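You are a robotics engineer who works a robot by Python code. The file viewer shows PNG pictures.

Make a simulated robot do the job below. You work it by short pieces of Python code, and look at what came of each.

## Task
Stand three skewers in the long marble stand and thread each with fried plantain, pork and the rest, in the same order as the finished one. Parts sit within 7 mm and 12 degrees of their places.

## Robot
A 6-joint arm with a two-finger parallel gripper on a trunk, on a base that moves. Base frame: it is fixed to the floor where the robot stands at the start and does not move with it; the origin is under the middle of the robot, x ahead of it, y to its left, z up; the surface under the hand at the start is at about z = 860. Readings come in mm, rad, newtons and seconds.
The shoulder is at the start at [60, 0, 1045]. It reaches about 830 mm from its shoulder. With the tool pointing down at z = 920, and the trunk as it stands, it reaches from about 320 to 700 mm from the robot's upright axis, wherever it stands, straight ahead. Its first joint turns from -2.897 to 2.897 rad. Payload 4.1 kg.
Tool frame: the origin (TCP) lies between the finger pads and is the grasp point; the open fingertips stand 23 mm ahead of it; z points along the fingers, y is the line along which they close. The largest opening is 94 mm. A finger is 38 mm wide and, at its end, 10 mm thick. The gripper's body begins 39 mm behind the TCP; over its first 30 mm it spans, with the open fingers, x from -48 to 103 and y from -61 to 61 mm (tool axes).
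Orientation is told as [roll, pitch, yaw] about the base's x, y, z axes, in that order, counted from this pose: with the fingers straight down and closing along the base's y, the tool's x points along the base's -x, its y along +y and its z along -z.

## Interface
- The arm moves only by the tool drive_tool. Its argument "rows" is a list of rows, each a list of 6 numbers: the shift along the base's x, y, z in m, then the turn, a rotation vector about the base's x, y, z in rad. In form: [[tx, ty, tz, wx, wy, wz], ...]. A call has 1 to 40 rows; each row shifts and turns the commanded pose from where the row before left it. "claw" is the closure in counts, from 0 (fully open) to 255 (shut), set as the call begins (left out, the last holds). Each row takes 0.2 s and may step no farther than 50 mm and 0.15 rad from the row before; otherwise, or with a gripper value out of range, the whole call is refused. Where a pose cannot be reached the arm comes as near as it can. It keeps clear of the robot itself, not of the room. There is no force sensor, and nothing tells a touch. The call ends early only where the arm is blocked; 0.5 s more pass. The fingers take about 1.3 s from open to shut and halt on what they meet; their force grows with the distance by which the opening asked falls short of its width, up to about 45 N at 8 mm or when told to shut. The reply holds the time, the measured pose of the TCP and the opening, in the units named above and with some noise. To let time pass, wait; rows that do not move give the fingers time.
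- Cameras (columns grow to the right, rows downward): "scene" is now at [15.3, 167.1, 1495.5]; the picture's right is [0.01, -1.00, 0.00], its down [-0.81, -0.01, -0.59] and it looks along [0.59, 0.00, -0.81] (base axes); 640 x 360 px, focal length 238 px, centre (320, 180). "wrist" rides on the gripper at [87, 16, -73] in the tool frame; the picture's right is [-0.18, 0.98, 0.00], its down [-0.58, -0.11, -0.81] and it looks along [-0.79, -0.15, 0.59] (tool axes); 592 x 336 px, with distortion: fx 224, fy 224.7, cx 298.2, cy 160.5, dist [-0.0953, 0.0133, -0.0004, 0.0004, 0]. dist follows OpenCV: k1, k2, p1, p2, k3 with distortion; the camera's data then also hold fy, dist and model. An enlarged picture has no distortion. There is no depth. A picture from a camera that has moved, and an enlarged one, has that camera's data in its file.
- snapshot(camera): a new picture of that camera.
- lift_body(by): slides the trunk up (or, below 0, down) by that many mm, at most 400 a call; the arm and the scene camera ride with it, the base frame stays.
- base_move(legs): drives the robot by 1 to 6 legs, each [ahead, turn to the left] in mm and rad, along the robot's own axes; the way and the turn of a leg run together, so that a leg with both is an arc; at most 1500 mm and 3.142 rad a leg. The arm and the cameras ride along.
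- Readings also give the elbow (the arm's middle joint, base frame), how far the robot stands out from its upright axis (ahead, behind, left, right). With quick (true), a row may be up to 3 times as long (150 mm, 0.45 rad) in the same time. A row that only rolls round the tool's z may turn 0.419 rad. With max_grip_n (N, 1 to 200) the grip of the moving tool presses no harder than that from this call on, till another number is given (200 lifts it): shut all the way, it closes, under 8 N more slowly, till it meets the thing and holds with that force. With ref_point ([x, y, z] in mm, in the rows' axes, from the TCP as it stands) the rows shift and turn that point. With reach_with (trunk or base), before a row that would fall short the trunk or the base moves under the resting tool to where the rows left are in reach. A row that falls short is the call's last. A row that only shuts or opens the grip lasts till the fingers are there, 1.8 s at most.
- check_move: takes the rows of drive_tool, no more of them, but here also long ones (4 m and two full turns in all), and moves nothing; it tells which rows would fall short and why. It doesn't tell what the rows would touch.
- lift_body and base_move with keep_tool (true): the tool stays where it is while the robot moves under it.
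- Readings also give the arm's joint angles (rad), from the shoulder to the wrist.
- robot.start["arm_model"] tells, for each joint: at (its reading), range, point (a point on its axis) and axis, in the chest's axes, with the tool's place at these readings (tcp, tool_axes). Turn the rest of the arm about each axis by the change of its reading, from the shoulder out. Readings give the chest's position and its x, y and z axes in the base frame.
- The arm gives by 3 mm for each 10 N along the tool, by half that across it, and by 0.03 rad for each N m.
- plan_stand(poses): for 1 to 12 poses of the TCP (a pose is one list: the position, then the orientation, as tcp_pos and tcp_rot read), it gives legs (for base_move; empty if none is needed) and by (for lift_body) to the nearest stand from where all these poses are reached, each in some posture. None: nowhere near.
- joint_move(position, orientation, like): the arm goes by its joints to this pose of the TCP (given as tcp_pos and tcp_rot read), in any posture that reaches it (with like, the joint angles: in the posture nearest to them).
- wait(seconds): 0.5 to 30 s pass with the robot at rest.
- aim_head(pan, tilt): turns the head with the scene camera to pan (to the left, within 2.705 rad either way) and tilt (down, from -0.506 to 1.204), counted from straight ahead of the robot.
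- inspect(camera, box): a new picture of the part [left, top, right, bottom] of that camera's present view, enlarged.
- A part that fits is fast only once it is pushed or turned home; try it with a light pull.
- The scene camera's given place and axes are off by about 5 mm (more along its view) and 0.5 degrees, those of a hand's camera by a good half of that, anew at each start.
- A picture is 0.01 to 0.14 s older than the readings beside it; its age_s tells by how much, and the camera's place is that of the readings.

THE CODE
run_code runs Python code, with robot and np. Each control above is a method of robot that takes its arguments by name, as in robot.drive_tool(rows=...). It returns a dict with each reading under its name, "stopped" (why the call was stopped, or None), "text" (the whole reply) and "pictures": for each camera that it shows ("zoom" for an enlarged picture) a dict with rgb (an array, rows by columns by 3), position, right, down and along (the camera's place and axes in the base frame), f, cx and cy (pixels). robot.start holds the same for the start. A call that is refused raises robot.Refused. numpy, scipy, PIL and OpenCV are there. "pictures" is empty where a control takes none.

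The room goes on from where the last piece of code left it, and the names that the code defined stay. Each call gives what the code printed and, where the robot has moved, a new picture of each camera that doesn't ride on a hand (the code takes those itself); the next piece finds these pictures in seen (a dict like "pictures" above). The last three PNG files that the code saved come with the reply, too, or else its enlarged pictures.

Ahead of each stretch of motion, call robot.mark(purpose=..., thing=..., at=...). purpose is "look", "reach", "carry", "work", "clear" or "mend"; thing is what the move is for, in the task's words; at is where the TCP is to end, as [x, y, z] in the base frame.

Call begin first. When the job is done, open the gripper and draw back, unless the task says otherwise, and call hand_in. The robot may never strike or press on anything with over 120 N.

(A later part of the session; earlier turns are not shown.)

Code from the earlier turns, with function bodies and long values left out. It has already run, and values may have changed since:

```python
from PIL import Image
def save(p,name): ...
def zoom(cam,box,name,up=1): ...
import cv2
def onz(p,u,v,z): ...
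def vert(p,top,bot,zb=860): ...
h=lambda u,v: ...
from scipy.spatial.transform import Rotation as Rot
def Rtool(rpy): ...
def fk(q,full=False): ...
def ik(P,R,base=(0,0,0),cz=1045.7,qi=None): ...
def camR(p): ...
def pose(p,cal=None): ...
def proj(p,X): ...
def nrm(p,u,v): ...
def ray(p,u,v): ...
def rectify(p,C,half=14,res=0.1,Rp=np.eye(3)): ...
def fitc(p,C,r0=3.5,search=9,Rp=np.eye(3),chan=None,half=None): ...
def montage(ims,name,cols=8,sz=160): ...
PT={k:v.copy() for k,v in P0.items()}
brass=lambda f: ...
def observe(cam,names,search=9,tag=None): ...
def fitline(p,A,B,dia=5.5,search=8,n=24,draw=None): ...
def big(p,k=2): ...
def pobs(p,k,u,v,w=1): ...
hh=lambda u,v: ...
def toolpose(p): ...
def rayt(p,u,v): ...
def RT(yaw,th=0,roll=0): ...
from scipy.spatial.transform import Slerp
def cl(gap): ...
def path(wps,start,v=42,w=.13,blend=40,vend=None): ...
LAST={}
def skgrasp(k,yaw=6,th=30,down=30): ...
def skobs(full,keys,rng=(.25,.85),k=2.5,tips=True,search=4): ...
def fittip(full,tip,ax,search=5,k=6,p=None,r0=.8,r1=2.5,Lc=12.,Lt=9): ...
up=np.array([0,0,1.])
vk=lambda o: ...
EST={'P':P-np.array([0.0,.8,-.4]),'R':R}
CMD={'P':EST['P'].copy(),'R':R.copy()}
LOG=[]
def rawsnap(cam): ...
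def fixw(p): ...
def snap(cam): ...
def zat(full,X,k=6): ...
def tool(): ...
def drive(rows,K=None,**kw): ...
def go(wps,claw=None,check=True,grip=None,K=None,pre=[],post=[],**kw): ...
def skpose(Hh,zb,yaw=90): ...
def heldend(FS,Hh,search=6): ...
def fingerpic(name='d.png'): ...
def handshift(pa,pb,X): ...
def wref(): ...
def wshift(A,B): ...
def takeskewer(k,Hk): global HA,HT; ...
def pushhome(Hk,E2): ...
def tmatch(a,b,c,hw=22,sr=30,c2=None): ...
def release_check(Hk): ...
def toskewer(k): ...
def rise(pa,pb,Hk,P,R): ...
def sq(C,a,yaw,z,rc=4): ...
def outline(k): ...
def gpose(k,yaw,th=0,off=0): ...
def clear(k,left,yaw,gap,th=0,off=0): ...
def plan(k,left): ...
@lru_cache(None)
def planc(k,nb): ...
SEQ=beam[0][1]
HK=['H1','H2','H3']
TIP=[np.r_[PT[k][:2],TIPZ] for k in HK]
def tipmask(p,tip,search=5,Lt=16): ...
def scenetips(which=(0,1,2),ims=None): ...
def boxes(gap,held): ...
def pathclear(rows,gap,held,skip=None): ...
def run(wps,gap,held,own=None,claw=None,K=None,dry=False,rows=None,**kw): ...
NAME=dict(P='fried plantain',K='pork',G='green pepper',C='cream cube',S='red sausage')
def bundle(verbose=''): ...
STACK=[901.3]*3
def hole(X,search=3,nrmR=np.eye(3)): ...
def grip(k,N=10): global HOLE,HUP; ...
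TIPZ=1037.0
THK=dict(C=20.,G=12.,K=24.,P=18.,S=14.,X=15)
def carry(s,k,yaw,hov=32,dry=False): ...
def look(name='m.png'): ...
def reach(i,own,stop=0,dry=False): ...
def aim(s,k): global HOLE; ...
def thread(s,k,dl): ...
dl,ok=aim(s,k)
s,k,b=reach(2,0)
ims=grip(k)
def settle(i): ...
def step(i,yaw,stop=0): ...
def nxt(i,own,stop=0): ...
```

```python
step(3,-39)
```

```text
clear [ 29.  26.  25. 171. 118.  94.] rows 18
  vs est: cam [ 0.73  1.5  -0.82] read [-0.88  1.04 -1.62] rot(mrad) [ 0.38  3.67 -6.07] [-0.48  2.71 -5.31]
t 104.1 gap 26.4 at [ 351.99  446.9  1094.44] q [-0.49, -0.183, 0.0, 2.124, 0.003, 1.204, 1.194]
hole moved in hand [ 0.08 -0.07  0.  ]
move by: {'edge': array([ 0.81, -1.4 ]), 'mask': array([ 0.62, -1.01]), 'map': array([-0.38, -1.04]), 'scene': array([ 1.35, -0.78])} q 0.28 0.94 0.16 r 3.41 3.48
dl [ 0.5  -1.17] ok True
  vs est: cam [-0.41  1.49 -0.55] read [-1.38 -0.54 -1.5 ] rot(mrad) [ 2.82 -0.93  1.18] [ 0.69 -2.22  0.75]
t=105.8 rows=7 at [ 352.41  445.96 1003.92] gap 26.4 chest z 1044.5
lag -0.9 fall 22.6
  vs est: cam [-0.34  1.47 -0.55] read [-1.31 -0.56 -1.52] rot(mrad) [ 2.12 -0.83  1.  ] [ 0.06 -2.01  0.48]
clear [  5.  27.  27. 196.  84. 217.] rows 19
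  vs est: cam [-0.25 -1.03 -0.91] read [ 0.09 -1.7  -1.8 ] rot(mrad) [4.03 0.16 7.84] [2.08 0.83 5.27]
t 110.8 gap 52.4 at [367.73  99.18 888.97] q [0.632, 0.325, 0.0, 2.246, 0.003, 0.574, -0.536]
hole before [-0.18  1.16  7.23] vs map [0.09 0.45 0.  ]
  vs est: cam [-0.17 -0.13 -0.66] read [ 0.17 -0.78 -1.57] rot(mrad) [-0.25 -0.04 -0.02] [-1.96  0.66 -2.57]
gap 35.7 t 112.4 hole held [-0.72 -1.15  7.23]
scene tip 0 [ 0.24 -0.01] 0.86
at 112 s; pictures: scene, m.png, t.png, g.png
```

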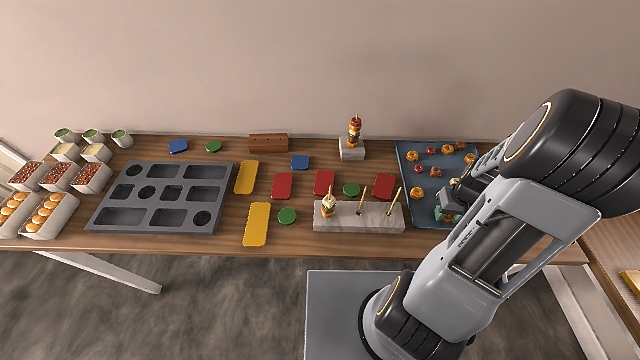

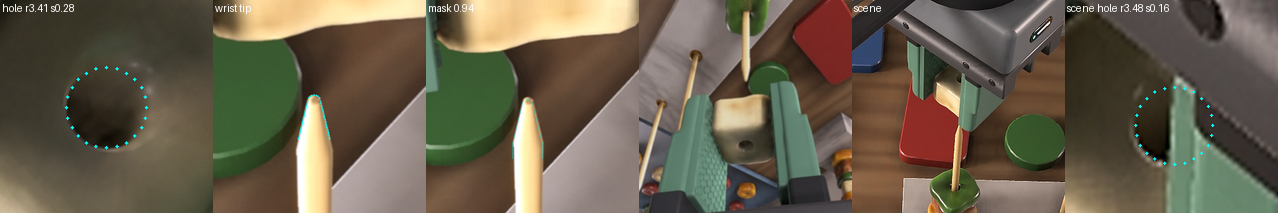

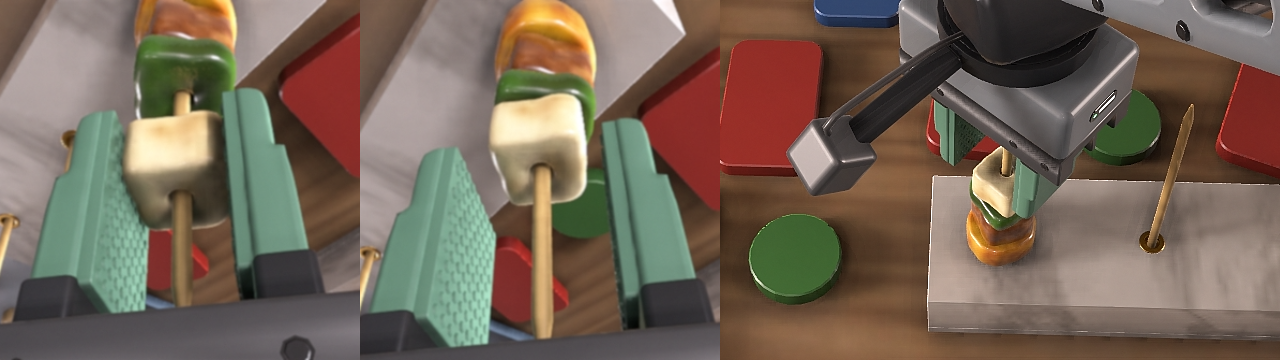

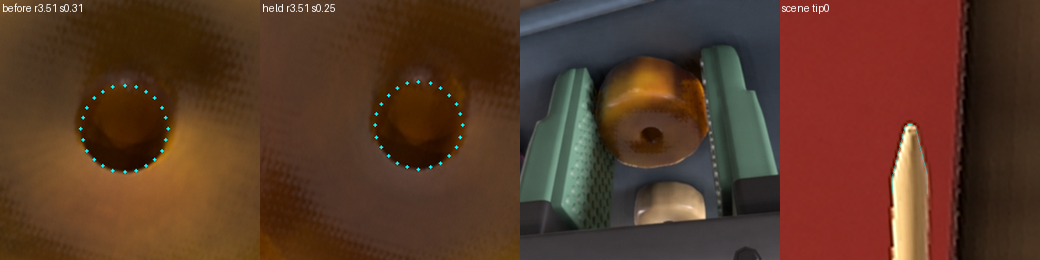

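```python
step(4,-10)
def side(p,X,half=75):
    o,_=pose(p);v=(X-o)/np.linalg.norm(X-o);e=np.cross(up,v);e/=np.linalg.norm(e);u=np.cross(v,e);return rectify(p,X,half,.2,np.c_[u,e,v])
p=zat(snap('scene'),np.r_[TIP[0][:2],965]);d=big(p)
for z,r_ in((STACK[0],3.5),(STACK[0],17),(901.3,18)):
    for q in proj(p,np.c_[TIP[0][:2]+r_*np.c_[np.cos(np.arange(0,6.3,.25)),np.sin(np.arange(0,6.3,.25))],np.full(26,z)]): cv2.circle(d,tuple(int(round(a*2+.5)) for a in q),1,(0,255,255),-1)
save(cv2.resize(d[130:630,440:840],None,fx=1.5,fy=1.5,interpolation=cv2.INTER_CUBIC),'m.png')
```

```text
clear [ 28.  33.  25. 223.  86. 271.] rows 15
  vs est: cam [-0.98  1.14 -0.93] read [-2.05  0.99 -0.43] rot(mrad) [ 0.06 -1.26  0.66] [-1.36 -2.28 -0.47]
t 115.9 gap 34.9 at [ 350.56  447.31 1093.58] q [-0.492, -0.188, 0.0, 2.128, 0.002, 1.197, 0.684]
hole moved in hand [-0.1   0.07  0.  ]
move by: {'edge': array([ 0.39, -0.57]), 'mask': array([ 0.33, -0.44]), 'map': array([ 0.56, -0.85]), 'scene': array([ 0.52, -0.83])} q 0.29 0.88 0.4 r 3.47 3.56
dl [ 0.44 -0.67] ok True
  vs est: cam [ 0.79 -0.16  0.64] read [-0.87 -0.35  0.9 ] rot(mrad) [ 0.43 -1.9  -4.74] [ 0.54 -1.37 -6.13]
t=117.6 rows=7 at [ 351.09  446.62 1004.1 ] gap 34.9 chest z 1044.5
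lag 0.7 fall 3.6
  vs est: cam [-1.1  -0.97  0.28] read [-0.99 -1.22 -1.1 ] rot(mrad) [-0.99 -0.14 -2.91] [-0.54 -0.76 -5.07]
clear [  1.  29.  34. 183.  84. 149.] rows 21
Traceback (most recent call last):
  File "code52", line 9, in step
    thread(s,k,dl);nxt(i+1,s,stop)
                   ~~~^^^^^^^^^^^^
  File "code52", line 11, in nxt
    s,k,b=reach(i,own,stop)
          ~~~~~^^^^^^^^^^^^
  File "code49", line 12, in reach
    run(None,max(gap,g0),False,own=own,rows=rows,claw=cl(gap),K=.7,dry=dry)
    ~~~^^^^^^^^^^^^^^^^^^^^^^^^^^^^^^^^^^^^^^^^^^^^^^^^^^^^^^^^^^^^^^^^^^^^
  File "code43", line 43, in run
    assert all(m[i]>(8 if i==5 else 12) for i in range(6) if i!=own) and (own is None or m[own]>3),'too near'
           ^^^^^^^^^^^^^^^^^^^^^^^^^^^^^^^^^^^^^^^^^^^^^^^^^^^^^^^^^^^^^^^^^^^^^^^^^^^^^^^^^^^^^^^
AssertionError: too near
at 118 s; pictures: scene, m.png, t.png
```

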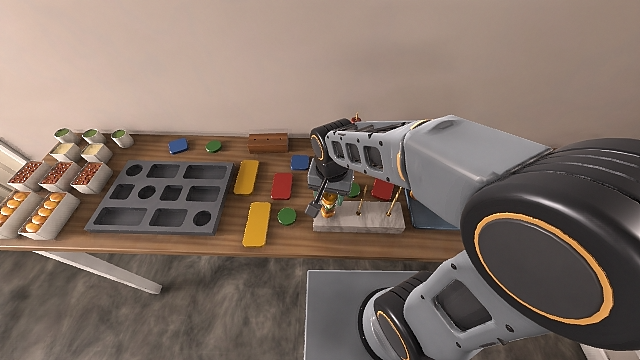

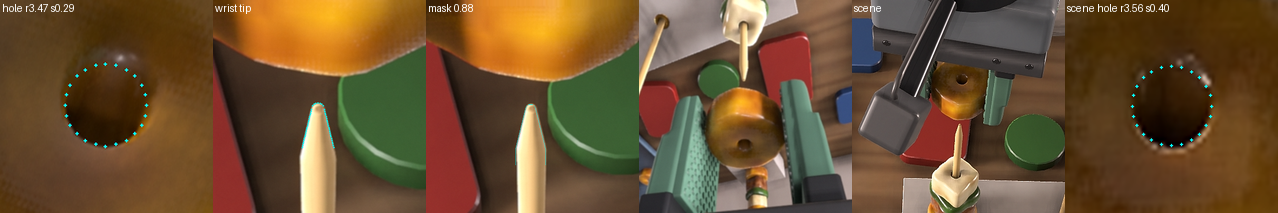

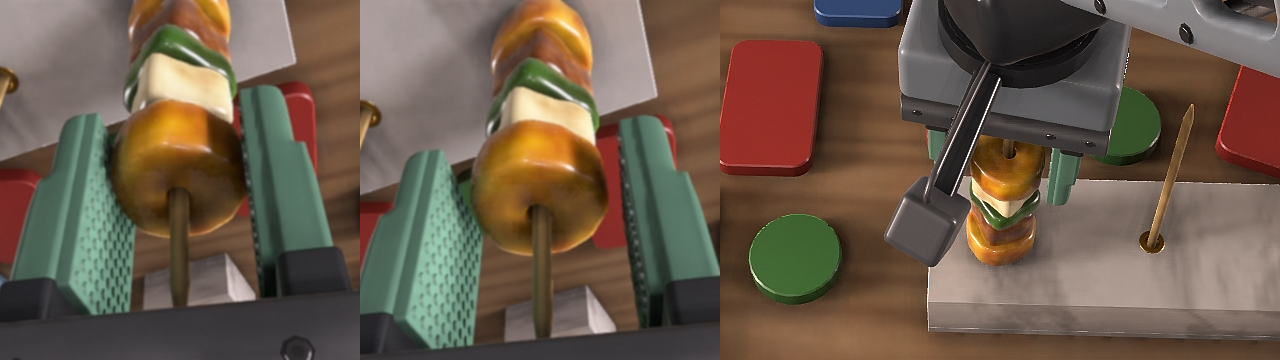

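```python
def run(wps,gap,held,own=None,claw=None,K=None,dry=False,rows=None,**kw):
    rows=rows or path(wps,tool(),**kw);m=pathclear(rows,gap,held);print('clear',m.round(0),'rows',len(rows))
    assert all(m[i]>(8 if i==5 else 12) for i in range(6) if i!=own) and (own is None or m[own]>-1.5),'too near'
    c=robot.check_move(rows=rows)['text'];assert 'every row is in reach' in c,c
    if dry: return
    r=drive(rows,K=K,**({} if claw is None else dict(claw=claw)));print('t',r['time_s'],'gap',r['finger_gap'],'at',EST['P'],'q',r['joint angles'])
def reach(i,own,stop=0,dry=False):
    s,k,b=SEQ[i];G,RG=gpose(k,*b[1:4]);P,R=tool();gap=b[4]
    robot.mark(purpose='reach',thing=NAME[k[0]],at=G.round(1).tolist())
    U=np.r_[P[:2],1092];A=G+[0,0,72]+(np.array([-8,0,0]) if G[0]>615 else 0);g0=LAST['r']['finger_gap'];m0=pathclear([[0,0,1e-4,0,0,0]],max(gap,g0),False)[own]
    for f,dx in[(f,dx) for dx in(0,30,60) for f in(0,.2,.35,.5,.65,.8,.9,.97)]:
        wps=[(U,R)]
        if f>0: wps.append((np.r_[U[:2]+(A-U)[:2]*f+[dx,0],1084],Slerp([0,1],Rot.from_matrix([R,RG]))(min(1,f+.1)).as_matrix()))
        wps+=[(A,RG),(G+[0,0,stop],RG)] if not stop else [(A+[0,0,10],RG),(G+[0,0,stop],RG)]
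        rows=path(wps,(P,R),blend=45,vend=.2);m=pathclear(rows,max(gap,g0),False)
        if all(m[j]>17 for j in range(5) if j!=own) and m[own]>min(9,m0-.3): break
    else: raise RuntimeError('no way')
    print('via',f,dx)
    run(None,max(gap,g0),False,own=own,rows=rows,claw=cl(gap),K=.7,dry=dry)
    return s,k,b
nxt(5,0)
def stackpic(s):
    p=zat(snap('scene'),np.r_[TIP[s][:2],965]);d=big(p)
    for z,r_ in((STACK[s],3.5),(STACK[s],16),(901.3,18)):
        for q in proj(p,np.c_[TIP[s][:2]+r_*np.c_[np.cos(np.arange(0,6.3,.25)),np.sin(np.arange(0,6.3,.25))],np.full(26,z)]): cv2.circle(d,tuple(int(round(a*2+.5)) for a in q),1,(0,255,255),-1)
    save(cv2.resize(d[130:630,440:840],None,fx=1.5,fy=1.5,interpolation=cv2.INTER_CUBIC),'m.png')
stackpic(0)
```

```text
via 0.35 0
clear [  1.  25.  19. 203.  84. 198.] rows 18
  vs est: cam [-0.49  0.26  1.06] read [-0.69 -0.03  0.1 ] rot(mrad) [-1.31  3.23 -2.78] [-0.82  2.08 -2.73]
t 122.5 gap 45.8 at [440.54  22.   890.34] q [0.677, 0.559, 0.0, 1.838, -0.005, 0.744, -0.564]
hole before [-0.02  0.57 12.35] vs map [-0.31  0.73  0.  ]
  vs est: cam [-0.23  0.08 -0.06] read [-0.34 -0.2  -1.04] rot(mrad) [-0.2  -0.19  0.16] [-1.51 -0.97  0.06]
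gap 31.1 t 124.0 hole held [-0.72 -0.66 12.55]
scene tip 0 [ 0.24 -0.01] 0.89
at 124 s; pictures: scene, g.png, m.png
```

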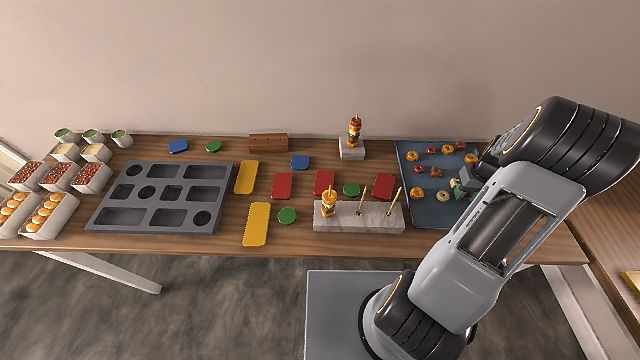

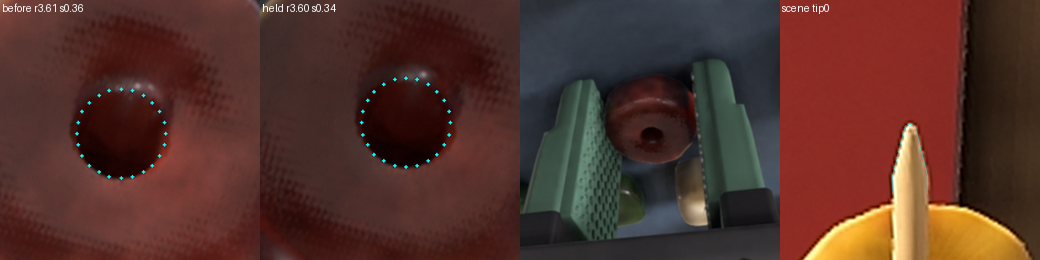

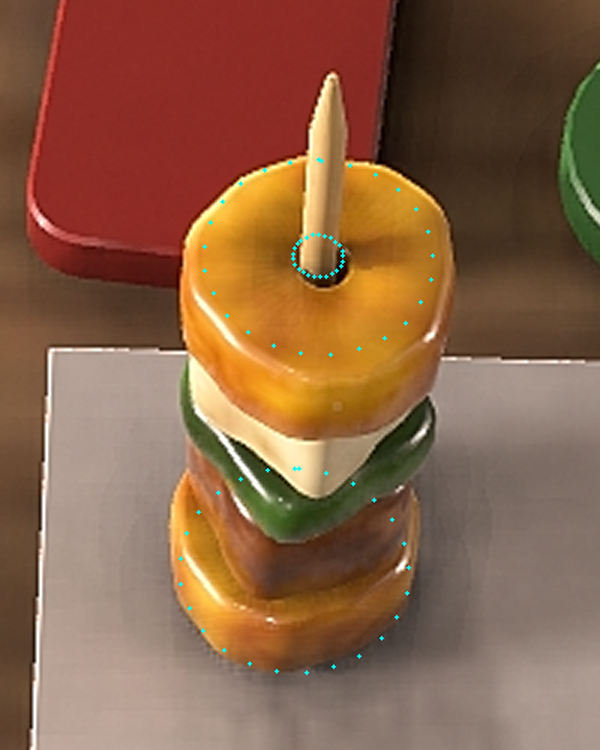

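```python
step(5,-10)
```

```text
clear [ 30.  34.  31. 203. 123. 198.] rows 16
  vs est: cam [ 0.12 -1.12 -0.78] read [-1.01 -2.77 -1.15] rot(mrad) [ 1.08 -2.9   0.59] [-1.71 -1.78 -2.46]
t 127.6 gap 30.9 at [ 351.29  445.29 1095.  ] q [-0.487, -0.188, 0.0, 2.124, -0.002, 1.206, 0.681]
hole moved in hand [-0.18 -0.09 -0.  ]
move by: {'edge': array([-0.61,  1.41]), 'mask': array([-0.45,  1.48]), 'map': array([-0.28,  0.89]), 'scene': array([-0.35,  1.04])} q 0.34 0.87 0.37 r 3.68 3.66
dl [-0.44  1.24] ok True
  vs est: cam [0.1  0.35 1.21] read [-0.33  0.57 -0.95] rot(mrad) [ 0.07 -1.21  0.37] [-0.99 -0.22 -3.05]
t=129.1 rows=6 at [ 350.84  446.59 1021.23] gap 30.9 chest z 1044.5
lag -0.0 fall 1.4
  vs est: cam [-0.45  0.21 -0.81] read [0.56 0.71 0.27] rot(mrad) [-0.04 -0.4   0.42] [-1.01  0.05 -3.13]
via 0.2 0
clear [  4.  26.  55.  87. 101.  42.] rows 16
  vs est: cam [0.45 0.95 1.75] read [-0.39  0.43 -0.6 ] rot(mrad) [-0.47  1.82 -1.71] [-1.  2. -1.]
t 133.6 gap 51.7 at [598.31 151.23 890.83] q [0.297, 0.777, 0.0, 1.443, -0.002, 0.922, -0.276]
hole before [ 0.38 -0.54  8.98] vs map [-0.09  0.12  0.  ]
  vs est: cam [0.05 0.19 0.34] read [-0.81 -0.23 -2.13] rot(mrad) [-0.07 -0.13  0.17] [-0.53  0.18  0.72]
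gap 34.8 t 135.5 hole held [ 0.03 -1.1   9.02]
scene tip 1 [0.15 0.06] 0.83
at 136 s; pictures: scene, m.png, t.png, g.png
```

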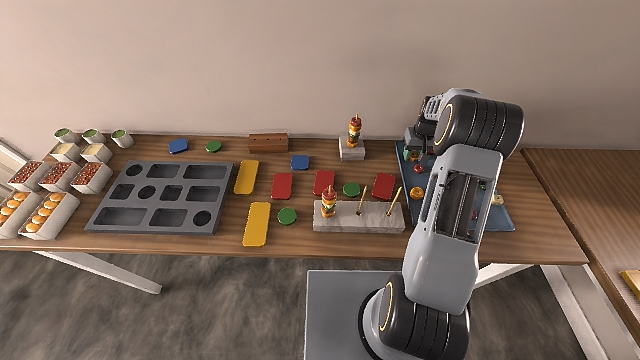

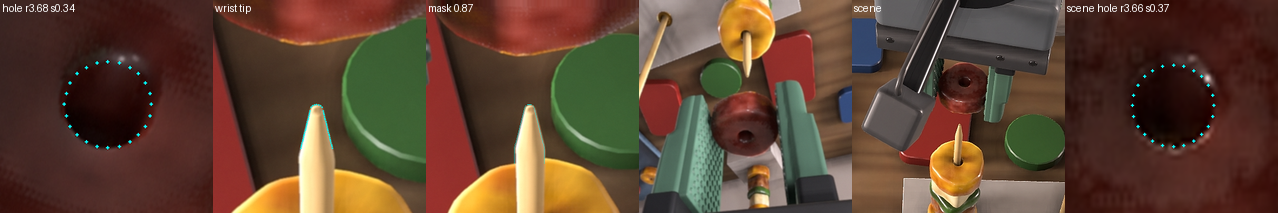

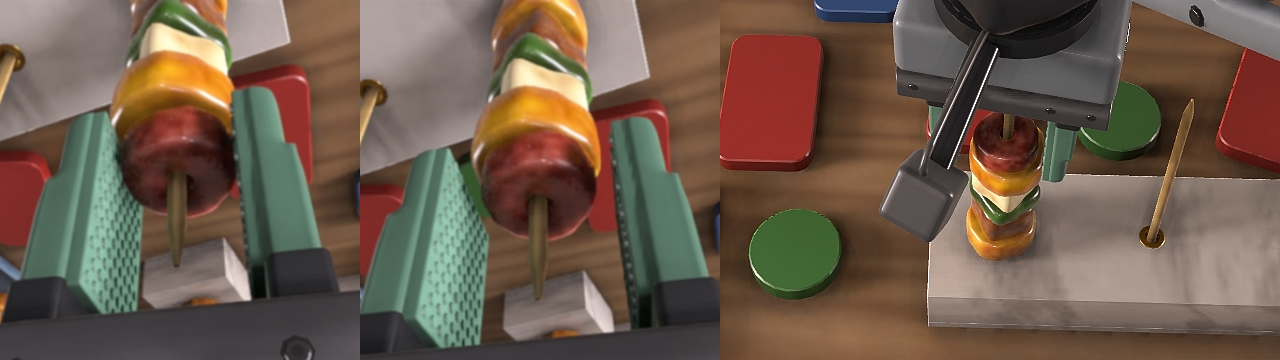

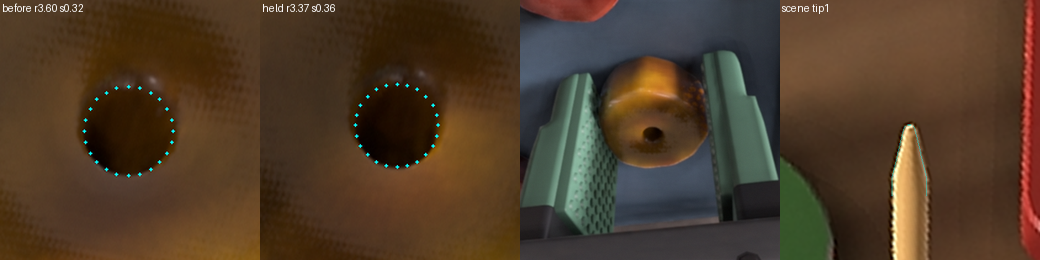

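```python
def rest(i): return [x[1] for x in SEQ[i:]]+['X1','X2']
print(clear('K1',rest(7),-13,41));SEQ[7]=(1,'K1',(0,-13,0,0,41))
step(6,0)
```

```text
(np.float64(5.476959466941672), np.float64(111.9059478560174), np.float64(151.91291713334783))
clear [ 61.  26.  33. 102. 120.  41.] rows 14
  vs est: cam [ 0.22 -0.67 -2.29] read [-0.98 -1.49 -0.72] rot(mrad) [-0.27 -0.8  -1.38] [-1.51  0.21 -1.  ]
t 138.7 gap 34.2 at [ 352.14  361.03 1094.41] q [-0.215, -0.286, 0.0, 2.211, -0.002, 1.216, 0.236]
hole moved in hand [ 0.08 -0.01  0.  ]
move by: {'edge': array([-0.34,  0.59]), 'mask': array([-0.29,  0.73]), 'map': array([-0.09,  0.49]), 'scene': array([-0.4 ,  0.82])} q 0.34 0.81 0.35 r 3.27 3.44
dl [-0.35  0.74] ok True
  vs est: cam [ 0.52 -2.39  2.15] read [-0.56 -0.66  1.7 ] rot(mrad) [-1.81  0.04 -1.38] [-1.24  1.02  0.38]
t=140.6 rows=7 at [ 351.84  361.4  1004.32] gap 34.2 chest z 1044.5
lag 1.6 fall 76.0
  vs est: cam [ 0.48 -1.92  1.67] read [-0.54 -0.2   1.28] rot(mrad) [-1.37 -0.48 -1.02] [0.17 0.01 0.69]
via 0.2 0
clear [ 27.   9.  22. 164. 105. 112.] rows 15
  vs est: cam [1.25 0.03 0.25] read [ 1.47 -0.61  1.6 ] rot(mrad) [2.31 3.31 5.58] [2.62 2.48 4.89]
t 144.9 gap 40.9 at [525.7   89.04 889.78] q [0.461, 0.651, 0.0, 1.674, 0.002, 0.819, -0.222]
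hole before [ 0.81 -0.21  1.64] vs map [ 0.03 -0.01  0.  ]
  vs est: cam [0.48 0.01 0.19] read [ 0.7  -0.64  1.52] rot(mrad) [-0.15 -0.07  0.12] [ 0.31 -0.83 -0.69]
gap 27.7 t 146.2 hole held [0.95 0.36 1.63]
scene tip 1 [0.27 0.02] 0.83
at 146 s; pictures: scene, m.png, t.png, g.png
```

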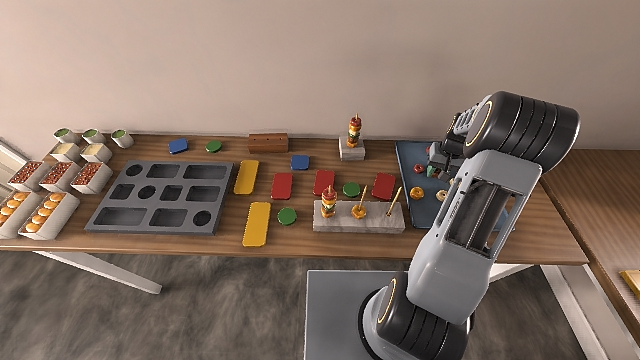

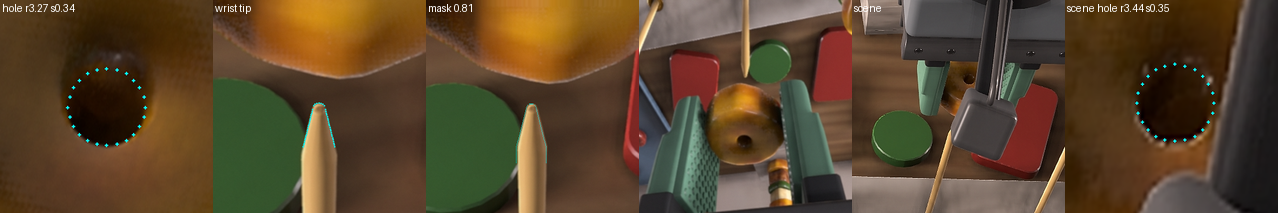

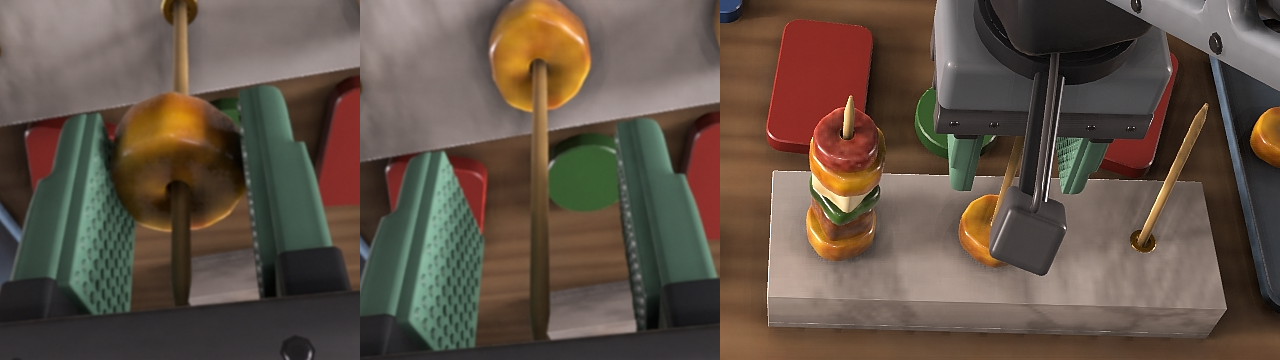

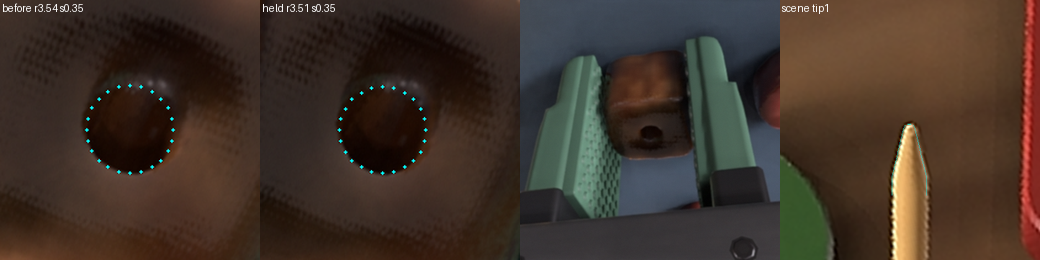

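```python
step(7,23)
```

```text
clear [ 60.  28.  22. 164.  97. 111.] rows 14
  vs est: cam [-2.87  0.88  0.04] read [-1.67  0.41 -0.02] rot(mrad) [ 0.97 -5.67  0.22] [ 2.17 -6.38 -2.43]
t 149.5 gap 27.7 at [ 351.07  361.01 1094.65] q [-0.213, -0.288, 0.0, 2.213, 0.002, 1.216, -0.168]
hole moved in hand [ 0.12 -0.12 -0.  ]
move by: {'edge': array([ 1.42, -0.46]), 'mask': array([ 1.76, -0.22]), 'map': array([ 2.06, -0.46]), 'scene': array([ 1.08, -0.32])} q 0.39 0.62 0.17 r 3.35 3.58
dl [ 1.55 -0.46] ok False
Traceback (most recent call last):
  File "code58", line 1, in <module>
    step(7,23)
    ~~~~^^^^^^
  File "code52", line 8, in step
    s,k,b=SEQ[i];carry(s,k,yaw);dl,ok=aim(s,k);assert ok
                                                      ^^
AssertionError
at 149 s; pictures: scene, m.png
```

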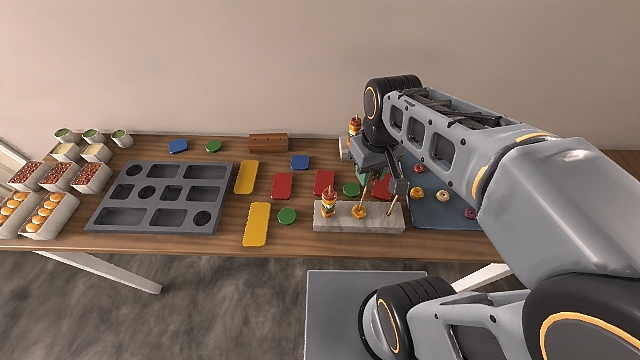

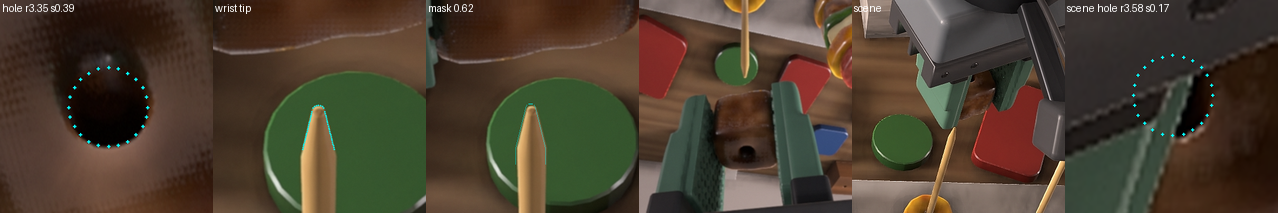

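```python
_aim=aim
def aim(s,k):
    global HOLE
    P,R=tool();ims=[];X,r,q,v,p=hole(P+R@HOLE,2.5);ims.append((f'hole r{r:.2f} s{q:.2f}',v));mv=R.T@(X-P)-HOLE;print('hole moved in hand',mv);HOLE=R.T@(X-P)
    FW=snap('wrist');p=zat(FW,TIP[s]-[0,0,4]);ob,v=fittip(FW,TIP[s],up,4,p=p);ims.append(('wrist tip',v));Tw=onz(p,*proj(p,ob['X'])[0],TIPZ)
    Tm,qm,v=tipmask(p,TIP[s],4);ims.append((f'mask {qm:.2f}',v))
    w=zat(FW,P+R@[0,0,28],2);ims.append(('',w['rgb'][:,128:464]))
    FS=snap('scene');p=zat(FS,TIP[s]+[0,0,20]);ims.append(('scene',p['rgb'][:,140:500]))
    Xs,rs,qs,v=fitc(p,X,3.5,3);ims.append((f'scene hole r{rs:.2f} s{qs:.2f}',v))
    D=dict(edge=(Tw-X)[:2],mask=(Tm-X)[:2],map=(TIP[s]-X)[:2],scene=(TIP[s]-Xs)[:2])
    print('move by:',D,'q',round(q,2),round(qm,2),round(qs,2),'r',round(r,2),round(rs,2));montage(ims,'m.png',6,213)
    c=[D[n] for n in('edge','mask') if np.linalg.norm(D[n]-D['map'])<2.2]
    ok=len(c)==2 and np.linalg.norm(c[0]-c[1])<1 and q>.2 and 3.15<r<3.8 and np.linalg.norm(mv)<1.2
    dw=np.mean(c,0) if c else D['map']
    dl=(dw+D['scene'])/2 if qs>.28 and 3.3<rs<3.75 and np.linalg.norm(D['scene']-dw)<1.6 else .8*dw+.2*D['map']
    print('dl',dl,'ok',ok);return dl,ok
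s,k,b=SEQ[7];thread(s,k,np.array([1.55,-.42]));nxt(8,1)
```

```text
vs est: cam [ 0.4  -0.37  0.87] read [ 0.11 -0.69  1.3 ] rot(mrad) [ 1.52  2.53 -3.14] [ 0.82  0.21 -2.65]
t=151.2 rows=7 at [ 352.65  360.53 1004.13] gap 27.7 chest z 1044.5
lag 1.0 fall 59.2
  vs est: cam [ 0.15 -0.32  0.76] read [-0.15 -0.63  1.17] rot(mrad) [ 1.11  1.78 -2.4 ] [ 0.48 -0.36 -1.94]
via 0.2 0
clear [ 22.   8.  23. 201. 118. 145.] rows 21
  vs est: cam [ 2.3  -0.92 -1.08] read [-0.5   0.66 -0.2 ] rot(mrad) [1.28 4.92 0.21] [-1.51  4.87 -0.93]
t 156.5 gap 46.2 at [488.51 -15.01 888.84] q [0.677, 0.712, 0.0, 1.567, -0.003, 0.866, 0.81]
hole before [ 1.22 -0.73 12.73] vs map [0.69 0.51 0.  ]
  vs est: cam [1.16 0.03 1.47] read [-0.41 -0.79  0.96] rot(mrad) [0.11 0.02 0.79] [-2.8  -0.05 -1.13]
gap 30.4 t 158.1 hole held [ 1.34  0.09 12.96]
scene tip 1 [0.03 0.1 ] 0.83
at 158 s; pictures: scene, t.png, g.png
```

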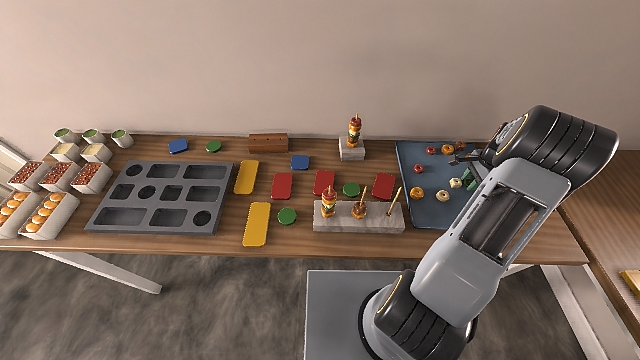

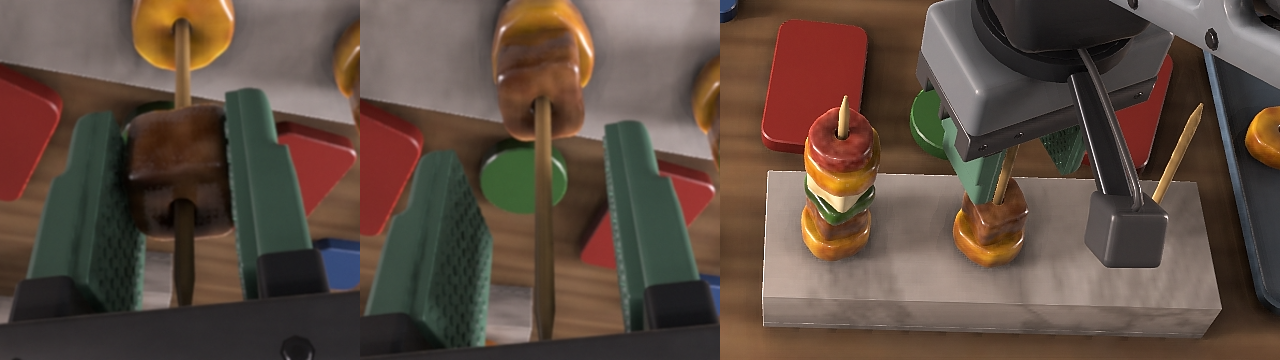

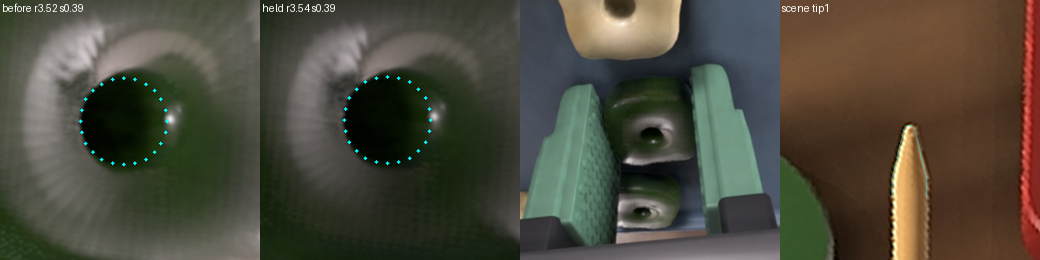

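```python
for g in(35,37,38): print(g,clear('C3',rest(9),-95,g,0,-12))
SEQ[9]=(1,'C3',(0,-95,0,-12,37))
step(8,-56,stop=36)
```

```text
35 (np.float64(4.836685995280168), np.float64(205.80799853188358), np.float64(245.98099342587182))
37 (np.float64(4.75554020462717), np.float64(205.80799853188358), np.float64(245.98099342587182))
38 (np.float64(4.7108548718062115), np.float64(205.80799853188358), np.float64(245.98099342587182))
clear [ 62.  28.  30. 213. 137. 143.] rows 15
  vs est: cam [0.7  0.28 1.28] read [-1.66 -0.48  0.34] rot(mrad) [-0.64 -4.61  0.68] [ 0.33 -5.52 -0.61]
t 161.7 gap 30.7 at [ 353.05  359.48 1094.85] q [-0.211, -0.286, 0.0, 2.213, -0.002, 1.215, 1.208]
hole moved in hand [ 0.07  0.08 -0.  ]
move by: {'edge': array([0.18, 0.5 ]), 'mask': array([0.34, 0.35]), 'map': array([-0.57, -0.3 ]), 'scene': array([0.81, 0.38])} q 0.37 0.86 0.2 r 3.43 3.59
dl [0.1  0.28] ok True
  vs est: cam [-0.19  1.06  0.13] read [-0.84  0.16 -1.4 ] rot(mrad) [ 1.06  0.37 -0.99] [ 0.69  1.3  -3.28]
t=163.3 rows=7 at [ 353.11  359.9  1004.02] gap 30.2 chest z 1044.5
lag -0.7 fall 35.8
  vs est: cam [-0.31  1.01  0.23] read [-1.01 -0.   -1.32] rot(mrad) [ 0.87 -0.3  -0.71] [ 0.45  1.22 -3.06]
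via 0.2 0
clear [ 25.   8.  18. 194. 123. 206.] rows 17
  vs est: cam [-0.29  2.14 -1.43] read [-1.37  0.4  -1.9 ] rot(mrad) [ 3.94  4.38 -6.14] [ 2.17  1.81 -5.94]
t 167.7 gap 37.3 at [426.66 -58.6  924.6 ] q [0.827, 0.606, 0.0, 1.632, 0.0, 0.908, 0.855]
seen vs map [0.94 1.2  0.  ] 0.37 3.35
clear [388. 305. 230. 304. 199. 205.] rows 4
  vs est: cam [ 0.21 -2.02 -0.66] read [-2.15 -1.37  0.5 ] rot(mrad) [ 2.73 -5.72  2.64] [ 3.47 -6.32  2.05]
t 168.8 gap 37.3 at [427.78 -59.84 889.5 ] q [0.829, 0.672, 0.0, 1.641, 0.009, 0.829, 0.838]
hole before [-10.71  -0.17   5.53] vs map [0.87 1.57 0.  ]
  vs est: cam [-0.19 -1.35 -0.29] read [-1.78 -0.16 -0.  ] rot(mrad) [-2.13 -3.88  2.86] [-3.04 -3.52  0.47]
gap 26.9 t 170.2 hole held [-12.12  -0.26   6.2 ]
scene tip 1 [0.03 0.1 ] 0.82
at 170 s; pictures: scene, m.png, t.png, g.png
```

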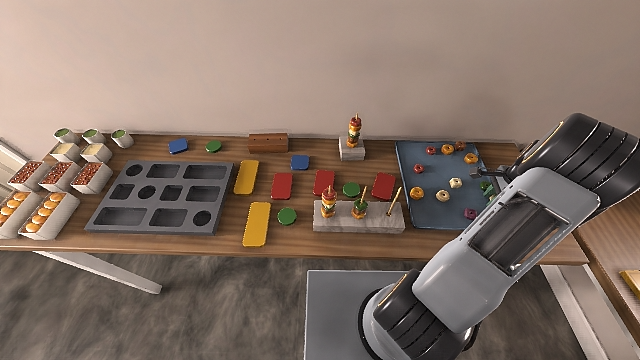

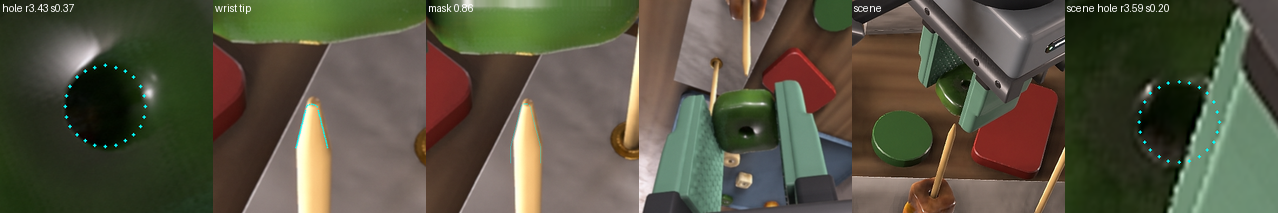

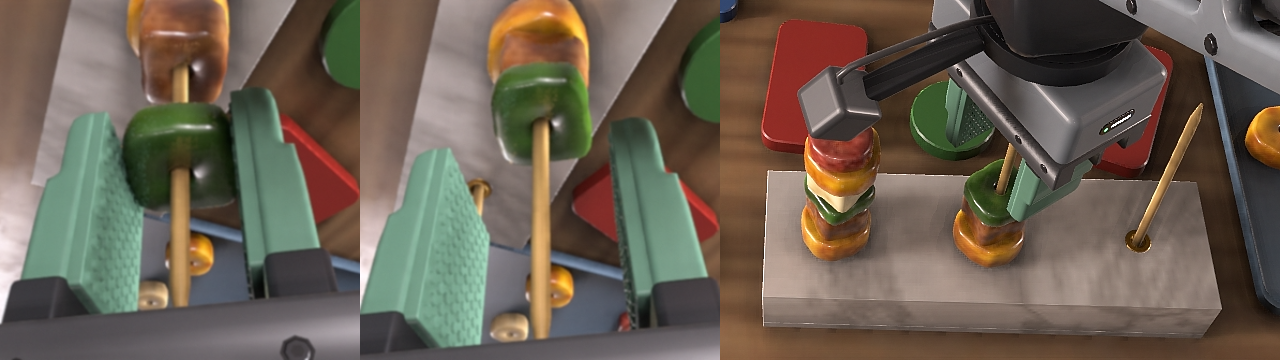

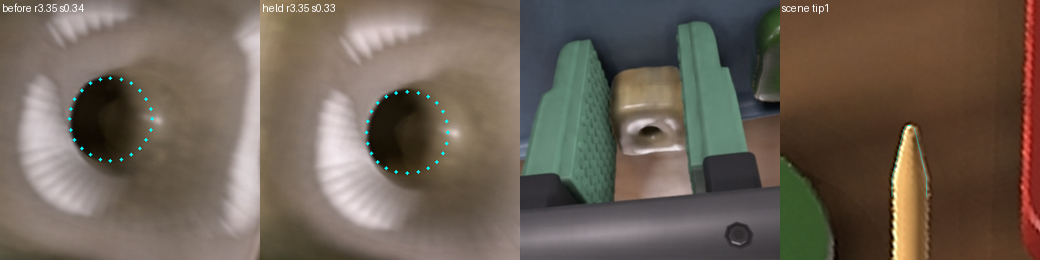

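```python
step(9,-39)
```

```text
clear [ 54.  29.  29. 230. 140. 205.] rows 16
  vs est: cam [-1.07 -0.57  0.44] read [-0.76 -1.15 -0.21] rot(mrad) [ 2.8  -5.07 -3.18] [ 2.31 -4.87 -2.32]
t 173.9 gap 26.2 at [ 341.82  367.85 1095.51] q [-0.248, -0.321, 0.0, 2.239, 0.002, 1.216, 0.949]
hole moved in hand [-0.07  0.02  0.  ]
move by: {'edge': array([1.4 , 0.37]), 'mask': array([1.28, 0.81]), 'map': array([0.67, 0.44]), 'scene': array([1.43, 0.01])} q 0.33 0.93 0.17 r 3.38 3.49
dl [1.21 0.56] ok True
  vs est: cam [ 0.77  0.31 -0.6 ] read [-0.12  0.7  -0.4 ] rot(mrad) [-0.65  3.3   6.56] [-2.49  5.68  4.85]
t=175.7 rows=7 at [ 343.14  368.45 1003.91] gap 26.2 chest z 1044.5
lag -0.4 fall 22.4
  vs est: cam [ 0.67  0.27 -0.7 ] read [-0.34  0.65 -0.41] rot(mrad) [-0.57  2.4   5.18] [-2.34  4.94  3.38]
Traceback (most recent call last):
  File "code61", line 1, in <module>
    step(9,-39)
    ~~~~^^^^^^^
  File "code52", line 9, in step
    thread(s,k,dl);nxt(i+1,s,stop)
                   ~~~^^^^^^^^^^^^
  File "code52", line 11, in nxt
    s,k,b=reach(i,own,stop)
          ~~~~~^^^^^^^^^^^^
  File "code55", line 18, in reach
    else: raise RuntimeError('no way')
          ^^^^^^^^^^^^^^^^^^^^^^^^^^^^
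RuntimeError: no way
at 177 s; pictures: scene, m.png, t.png
```

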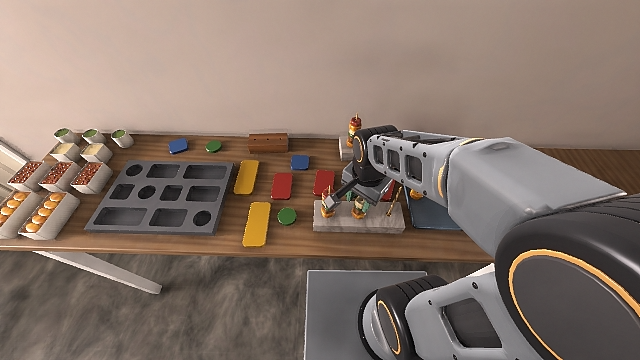

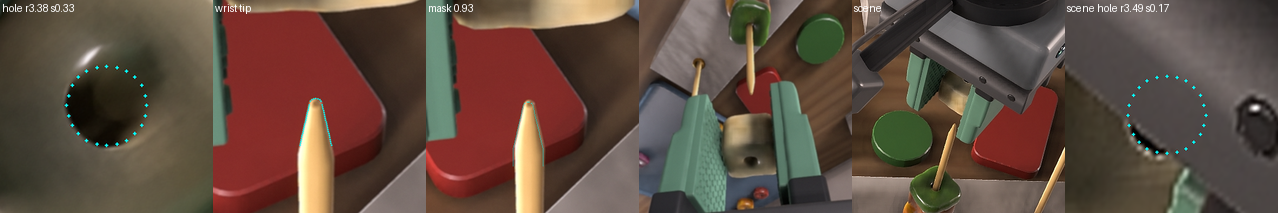

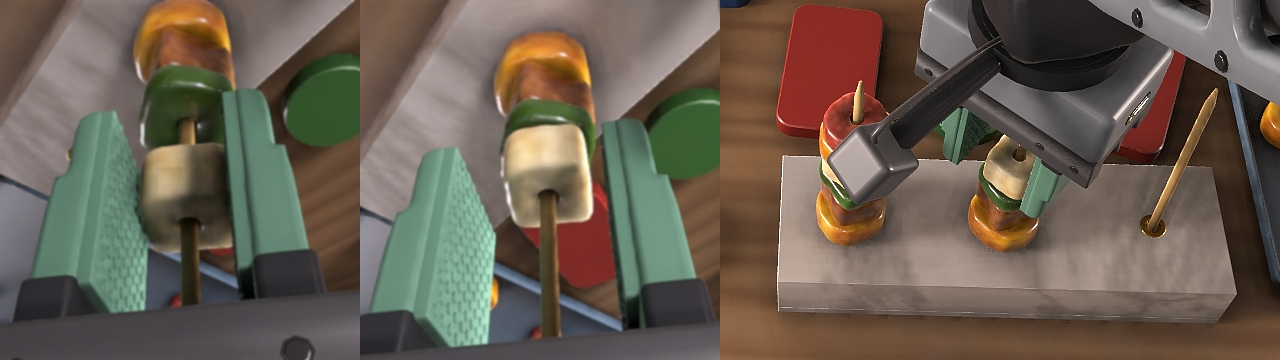

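```python
print(pathclear([[0,0,1e-4,0,0,0]],52,False));s,k,b=SEQ[10];G,RG=gpose(k,*b[1:4]);P,R=tool();U=np.r_[P[:2],1092];A=G+[0,0,72]
for f,dx in[(0,0),(.35,0),(.5,30),(.8,30),(.97,0)]:
    wps=[(U,R)]+([(np.r_[U[:2]+(A-U)[:2]*f+[dx,0],1084],Slerp([0,1],Rot.from_matrix([R,RG]))(min(1,f+.1)).as_matrix())] if f else [])+[(A,RG),(G,RG)]
    print(f,dx,pathclear(path(wps,(P,R),blend=45,vend=.2),52,False))
```

```text
[ 12.75   3.87  34.37 208.66 108.4  289.08]
0 0 [ 12.75   5.49  -3.   124.39  46.86 193.22]
0.35 0 [ 12.74   5.47  -2.18 124.39  46.86 193.22]
0.5 30 [ 12.75   5.5   23.91 124.39  46.86 193.22]
0.8 30 [ 12.74   5.54  26.23 124.39  46.86 184.23]
0.97 0 [ 12.75   5.5   26.05 124.39  46.86 193.22]
at 177 s; pictures: none, as the robot has not moved
```

```python
def reach(i,own,stop=0,dry=False):
    s,k,b=SEQ[i];G,RG=gpose(k,*b[1:4]);P,R=tool();gap=b[4]
    robot.mark(purpose='reach',thing=NAME[k[0]],at=G.round(1).tolist())
    U=np.r_[P[:2],1092];A=G+[0,0,72]+(np.array([-8,0,0]) if G[0]>615 else 0);g0=LAST['r']['finger_gap'];m0=pathclear([[0,0,1e-4,0,0,0]],max(gap,g0),False)
    for f,dx in[(f,dx) for dx in(0,30,60) for f in(0,.2,.35,.5,.65,.8)]:
        wps=[(U,R)]
        if f>0: wps.append((np.r_[U[:2]+(A-U)[:2]*f+[dx,0],1084],Slerp([0,1],Rot.from_matrix([R,RG]))(min(1,f+.1)).as_matrix()))
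        wps+=[(A,RG),(G+[0,0,stop],RG)] if not stop else [(A+[0,0,10],RG),(G+[0,0,stop],RG)]
        rows=path(wps,(P,R),blend=45,vend=.2);m=pathclear(rows,max(gap,g0),False)
        if all(m[j]>min(17,m0[j]-.3) for j in range(5) if j!=own) and m[own]>min(9,m0[own]-.3): break
    else: raise RuntimeError('no way')
    print('via',f,dx)
    run(None,max(gap,g0),False,own=own,rows=rows,claw=cl(gap),K=.7,dry=dry)
    return s,k,b
nxt(10,1)
```

```text
via 0.65 0
clear [ 13.   5.  24. 124.  47. 193.] rows 16
  vs est: cam [-0.04 -0.27 -0.37] read [-0.78 -0.62 -0.9 ] rot(mrad) [2.81 4.87 3.35] [2.99 4.01 4.8 ]
t 180.1 gap 52.4 at [441.75 167.43 889.34] q [0.37, 0.4, 0.0, 2.119, 0.002, 0.628, 1.213]
hole before [1.   0.74 7.27] vs map [0.67 0.84 0.  ]
  vs est: cam [-0.03  0.08  0.41] read [-0.75 -0.23 -0.14] rot(mrad) [-0.43 -0.83  0.29] [ 0.19 -0.87  1.45]
gap 35.2 t 182.3 hole held [0.99 0.26 7.64]
scene tip 1 [0.16 0.48] 0.84
at 182 s; pictures: scene, g.png
```

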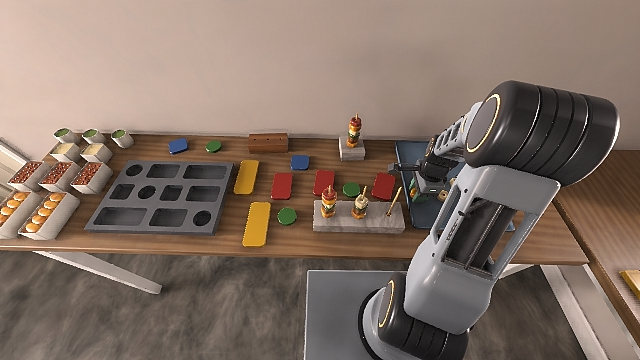

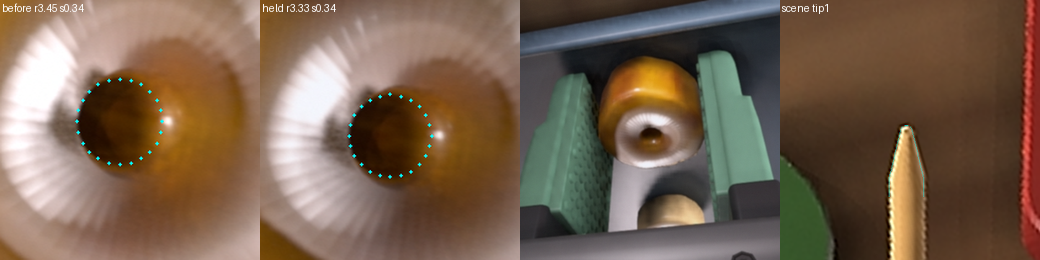

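```python
print(clear('S1',rest(11),0,45,0,-4));SEQ[11]=(1,'S1',(0,0,0,-4,45))
step(10,-35)
```

```text
(np.float64(7.393114363582498), np.float64(15.959271776436253), np.float64(234.71493352552113))
clear [ 57.  29.  24. 126.  50. 193.] rows 13
  vs est: cam [-1.89  0.8   0.66] read [-1.54  0.05 -0.74] rot(mrad) [ 2.75 -5.48  3.71] [ 3.42 -3.27 -0.13]
t 185.5 gap 35.1 at [ 351.32  360.61 1095.11] q [-0.213, -0.288, 0.0, 2.215, 0.0, 1.215, 0.84]
hole moved in hand [-0.01 -0.    0.  ]
move by: {'edge': array([ 1.2 , -0.71]), 'mask': array([ 1.01, -0.16]), 'map': array([ 1.28, -0.58]), 'scene': array([ 1.01, -0.37])} q 0.36 0.92 0.4 r 3.3 3.49
dl [ 1.06 -0.4 ] ok True
  vs est: cam [ 1.09 -0.98  0.82] read [ 0.45 -1.24 -0.1 ] rot(mrad) [ 0.34  2.74 -1.75] [ 2.32  1.07 -4.84]
t=187.1 rows=7 at [ 352.52  360.   1004.12] gap 35.1 chest z 1044.5
lag 0.2 fall 3.2
  vs est: cam [ 0.67 -0.73  0.83] read [ 0.18 -1.   -0.02] rot(mrad) [ 0.2   1.61 -1.27] [ 1.09 -1.18 -4.45]
via 0.2 0
clear [ 24.   1.  22. 136. 119.  16.] rows 17
  vs est: cam [ 1.04 -0.34 -0.38] read [ 0.26 -0.73 -1.8 ] rot(mrad) [ 1.55 -0.56 -3.68] [ 3. -1. -3.]
t 191.7 gap 45.2 at [624.77  76.9  889.34] q [0.407, 0.934, 0.0, 1.155, 0.002, 1.051, -0.387]
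hole before [-3.81  0.12 11.16] vs map [ 0.55 -0.11  0.  ]
  vs est: cam [ 0.21 -0.1  -0.32] read [-0.47 -0.5  -1.74] rot(mrad) [-0.13  0.05  0.16] [ 1.45 -0.45  0.68]
gap 30.7 t 193.2 hole held [-3.8   0.2  10.94]
scene tip 1 [0.56 0.13] 0.82
at 193 s; pictures: scene, m.png, t.png, g.png
```

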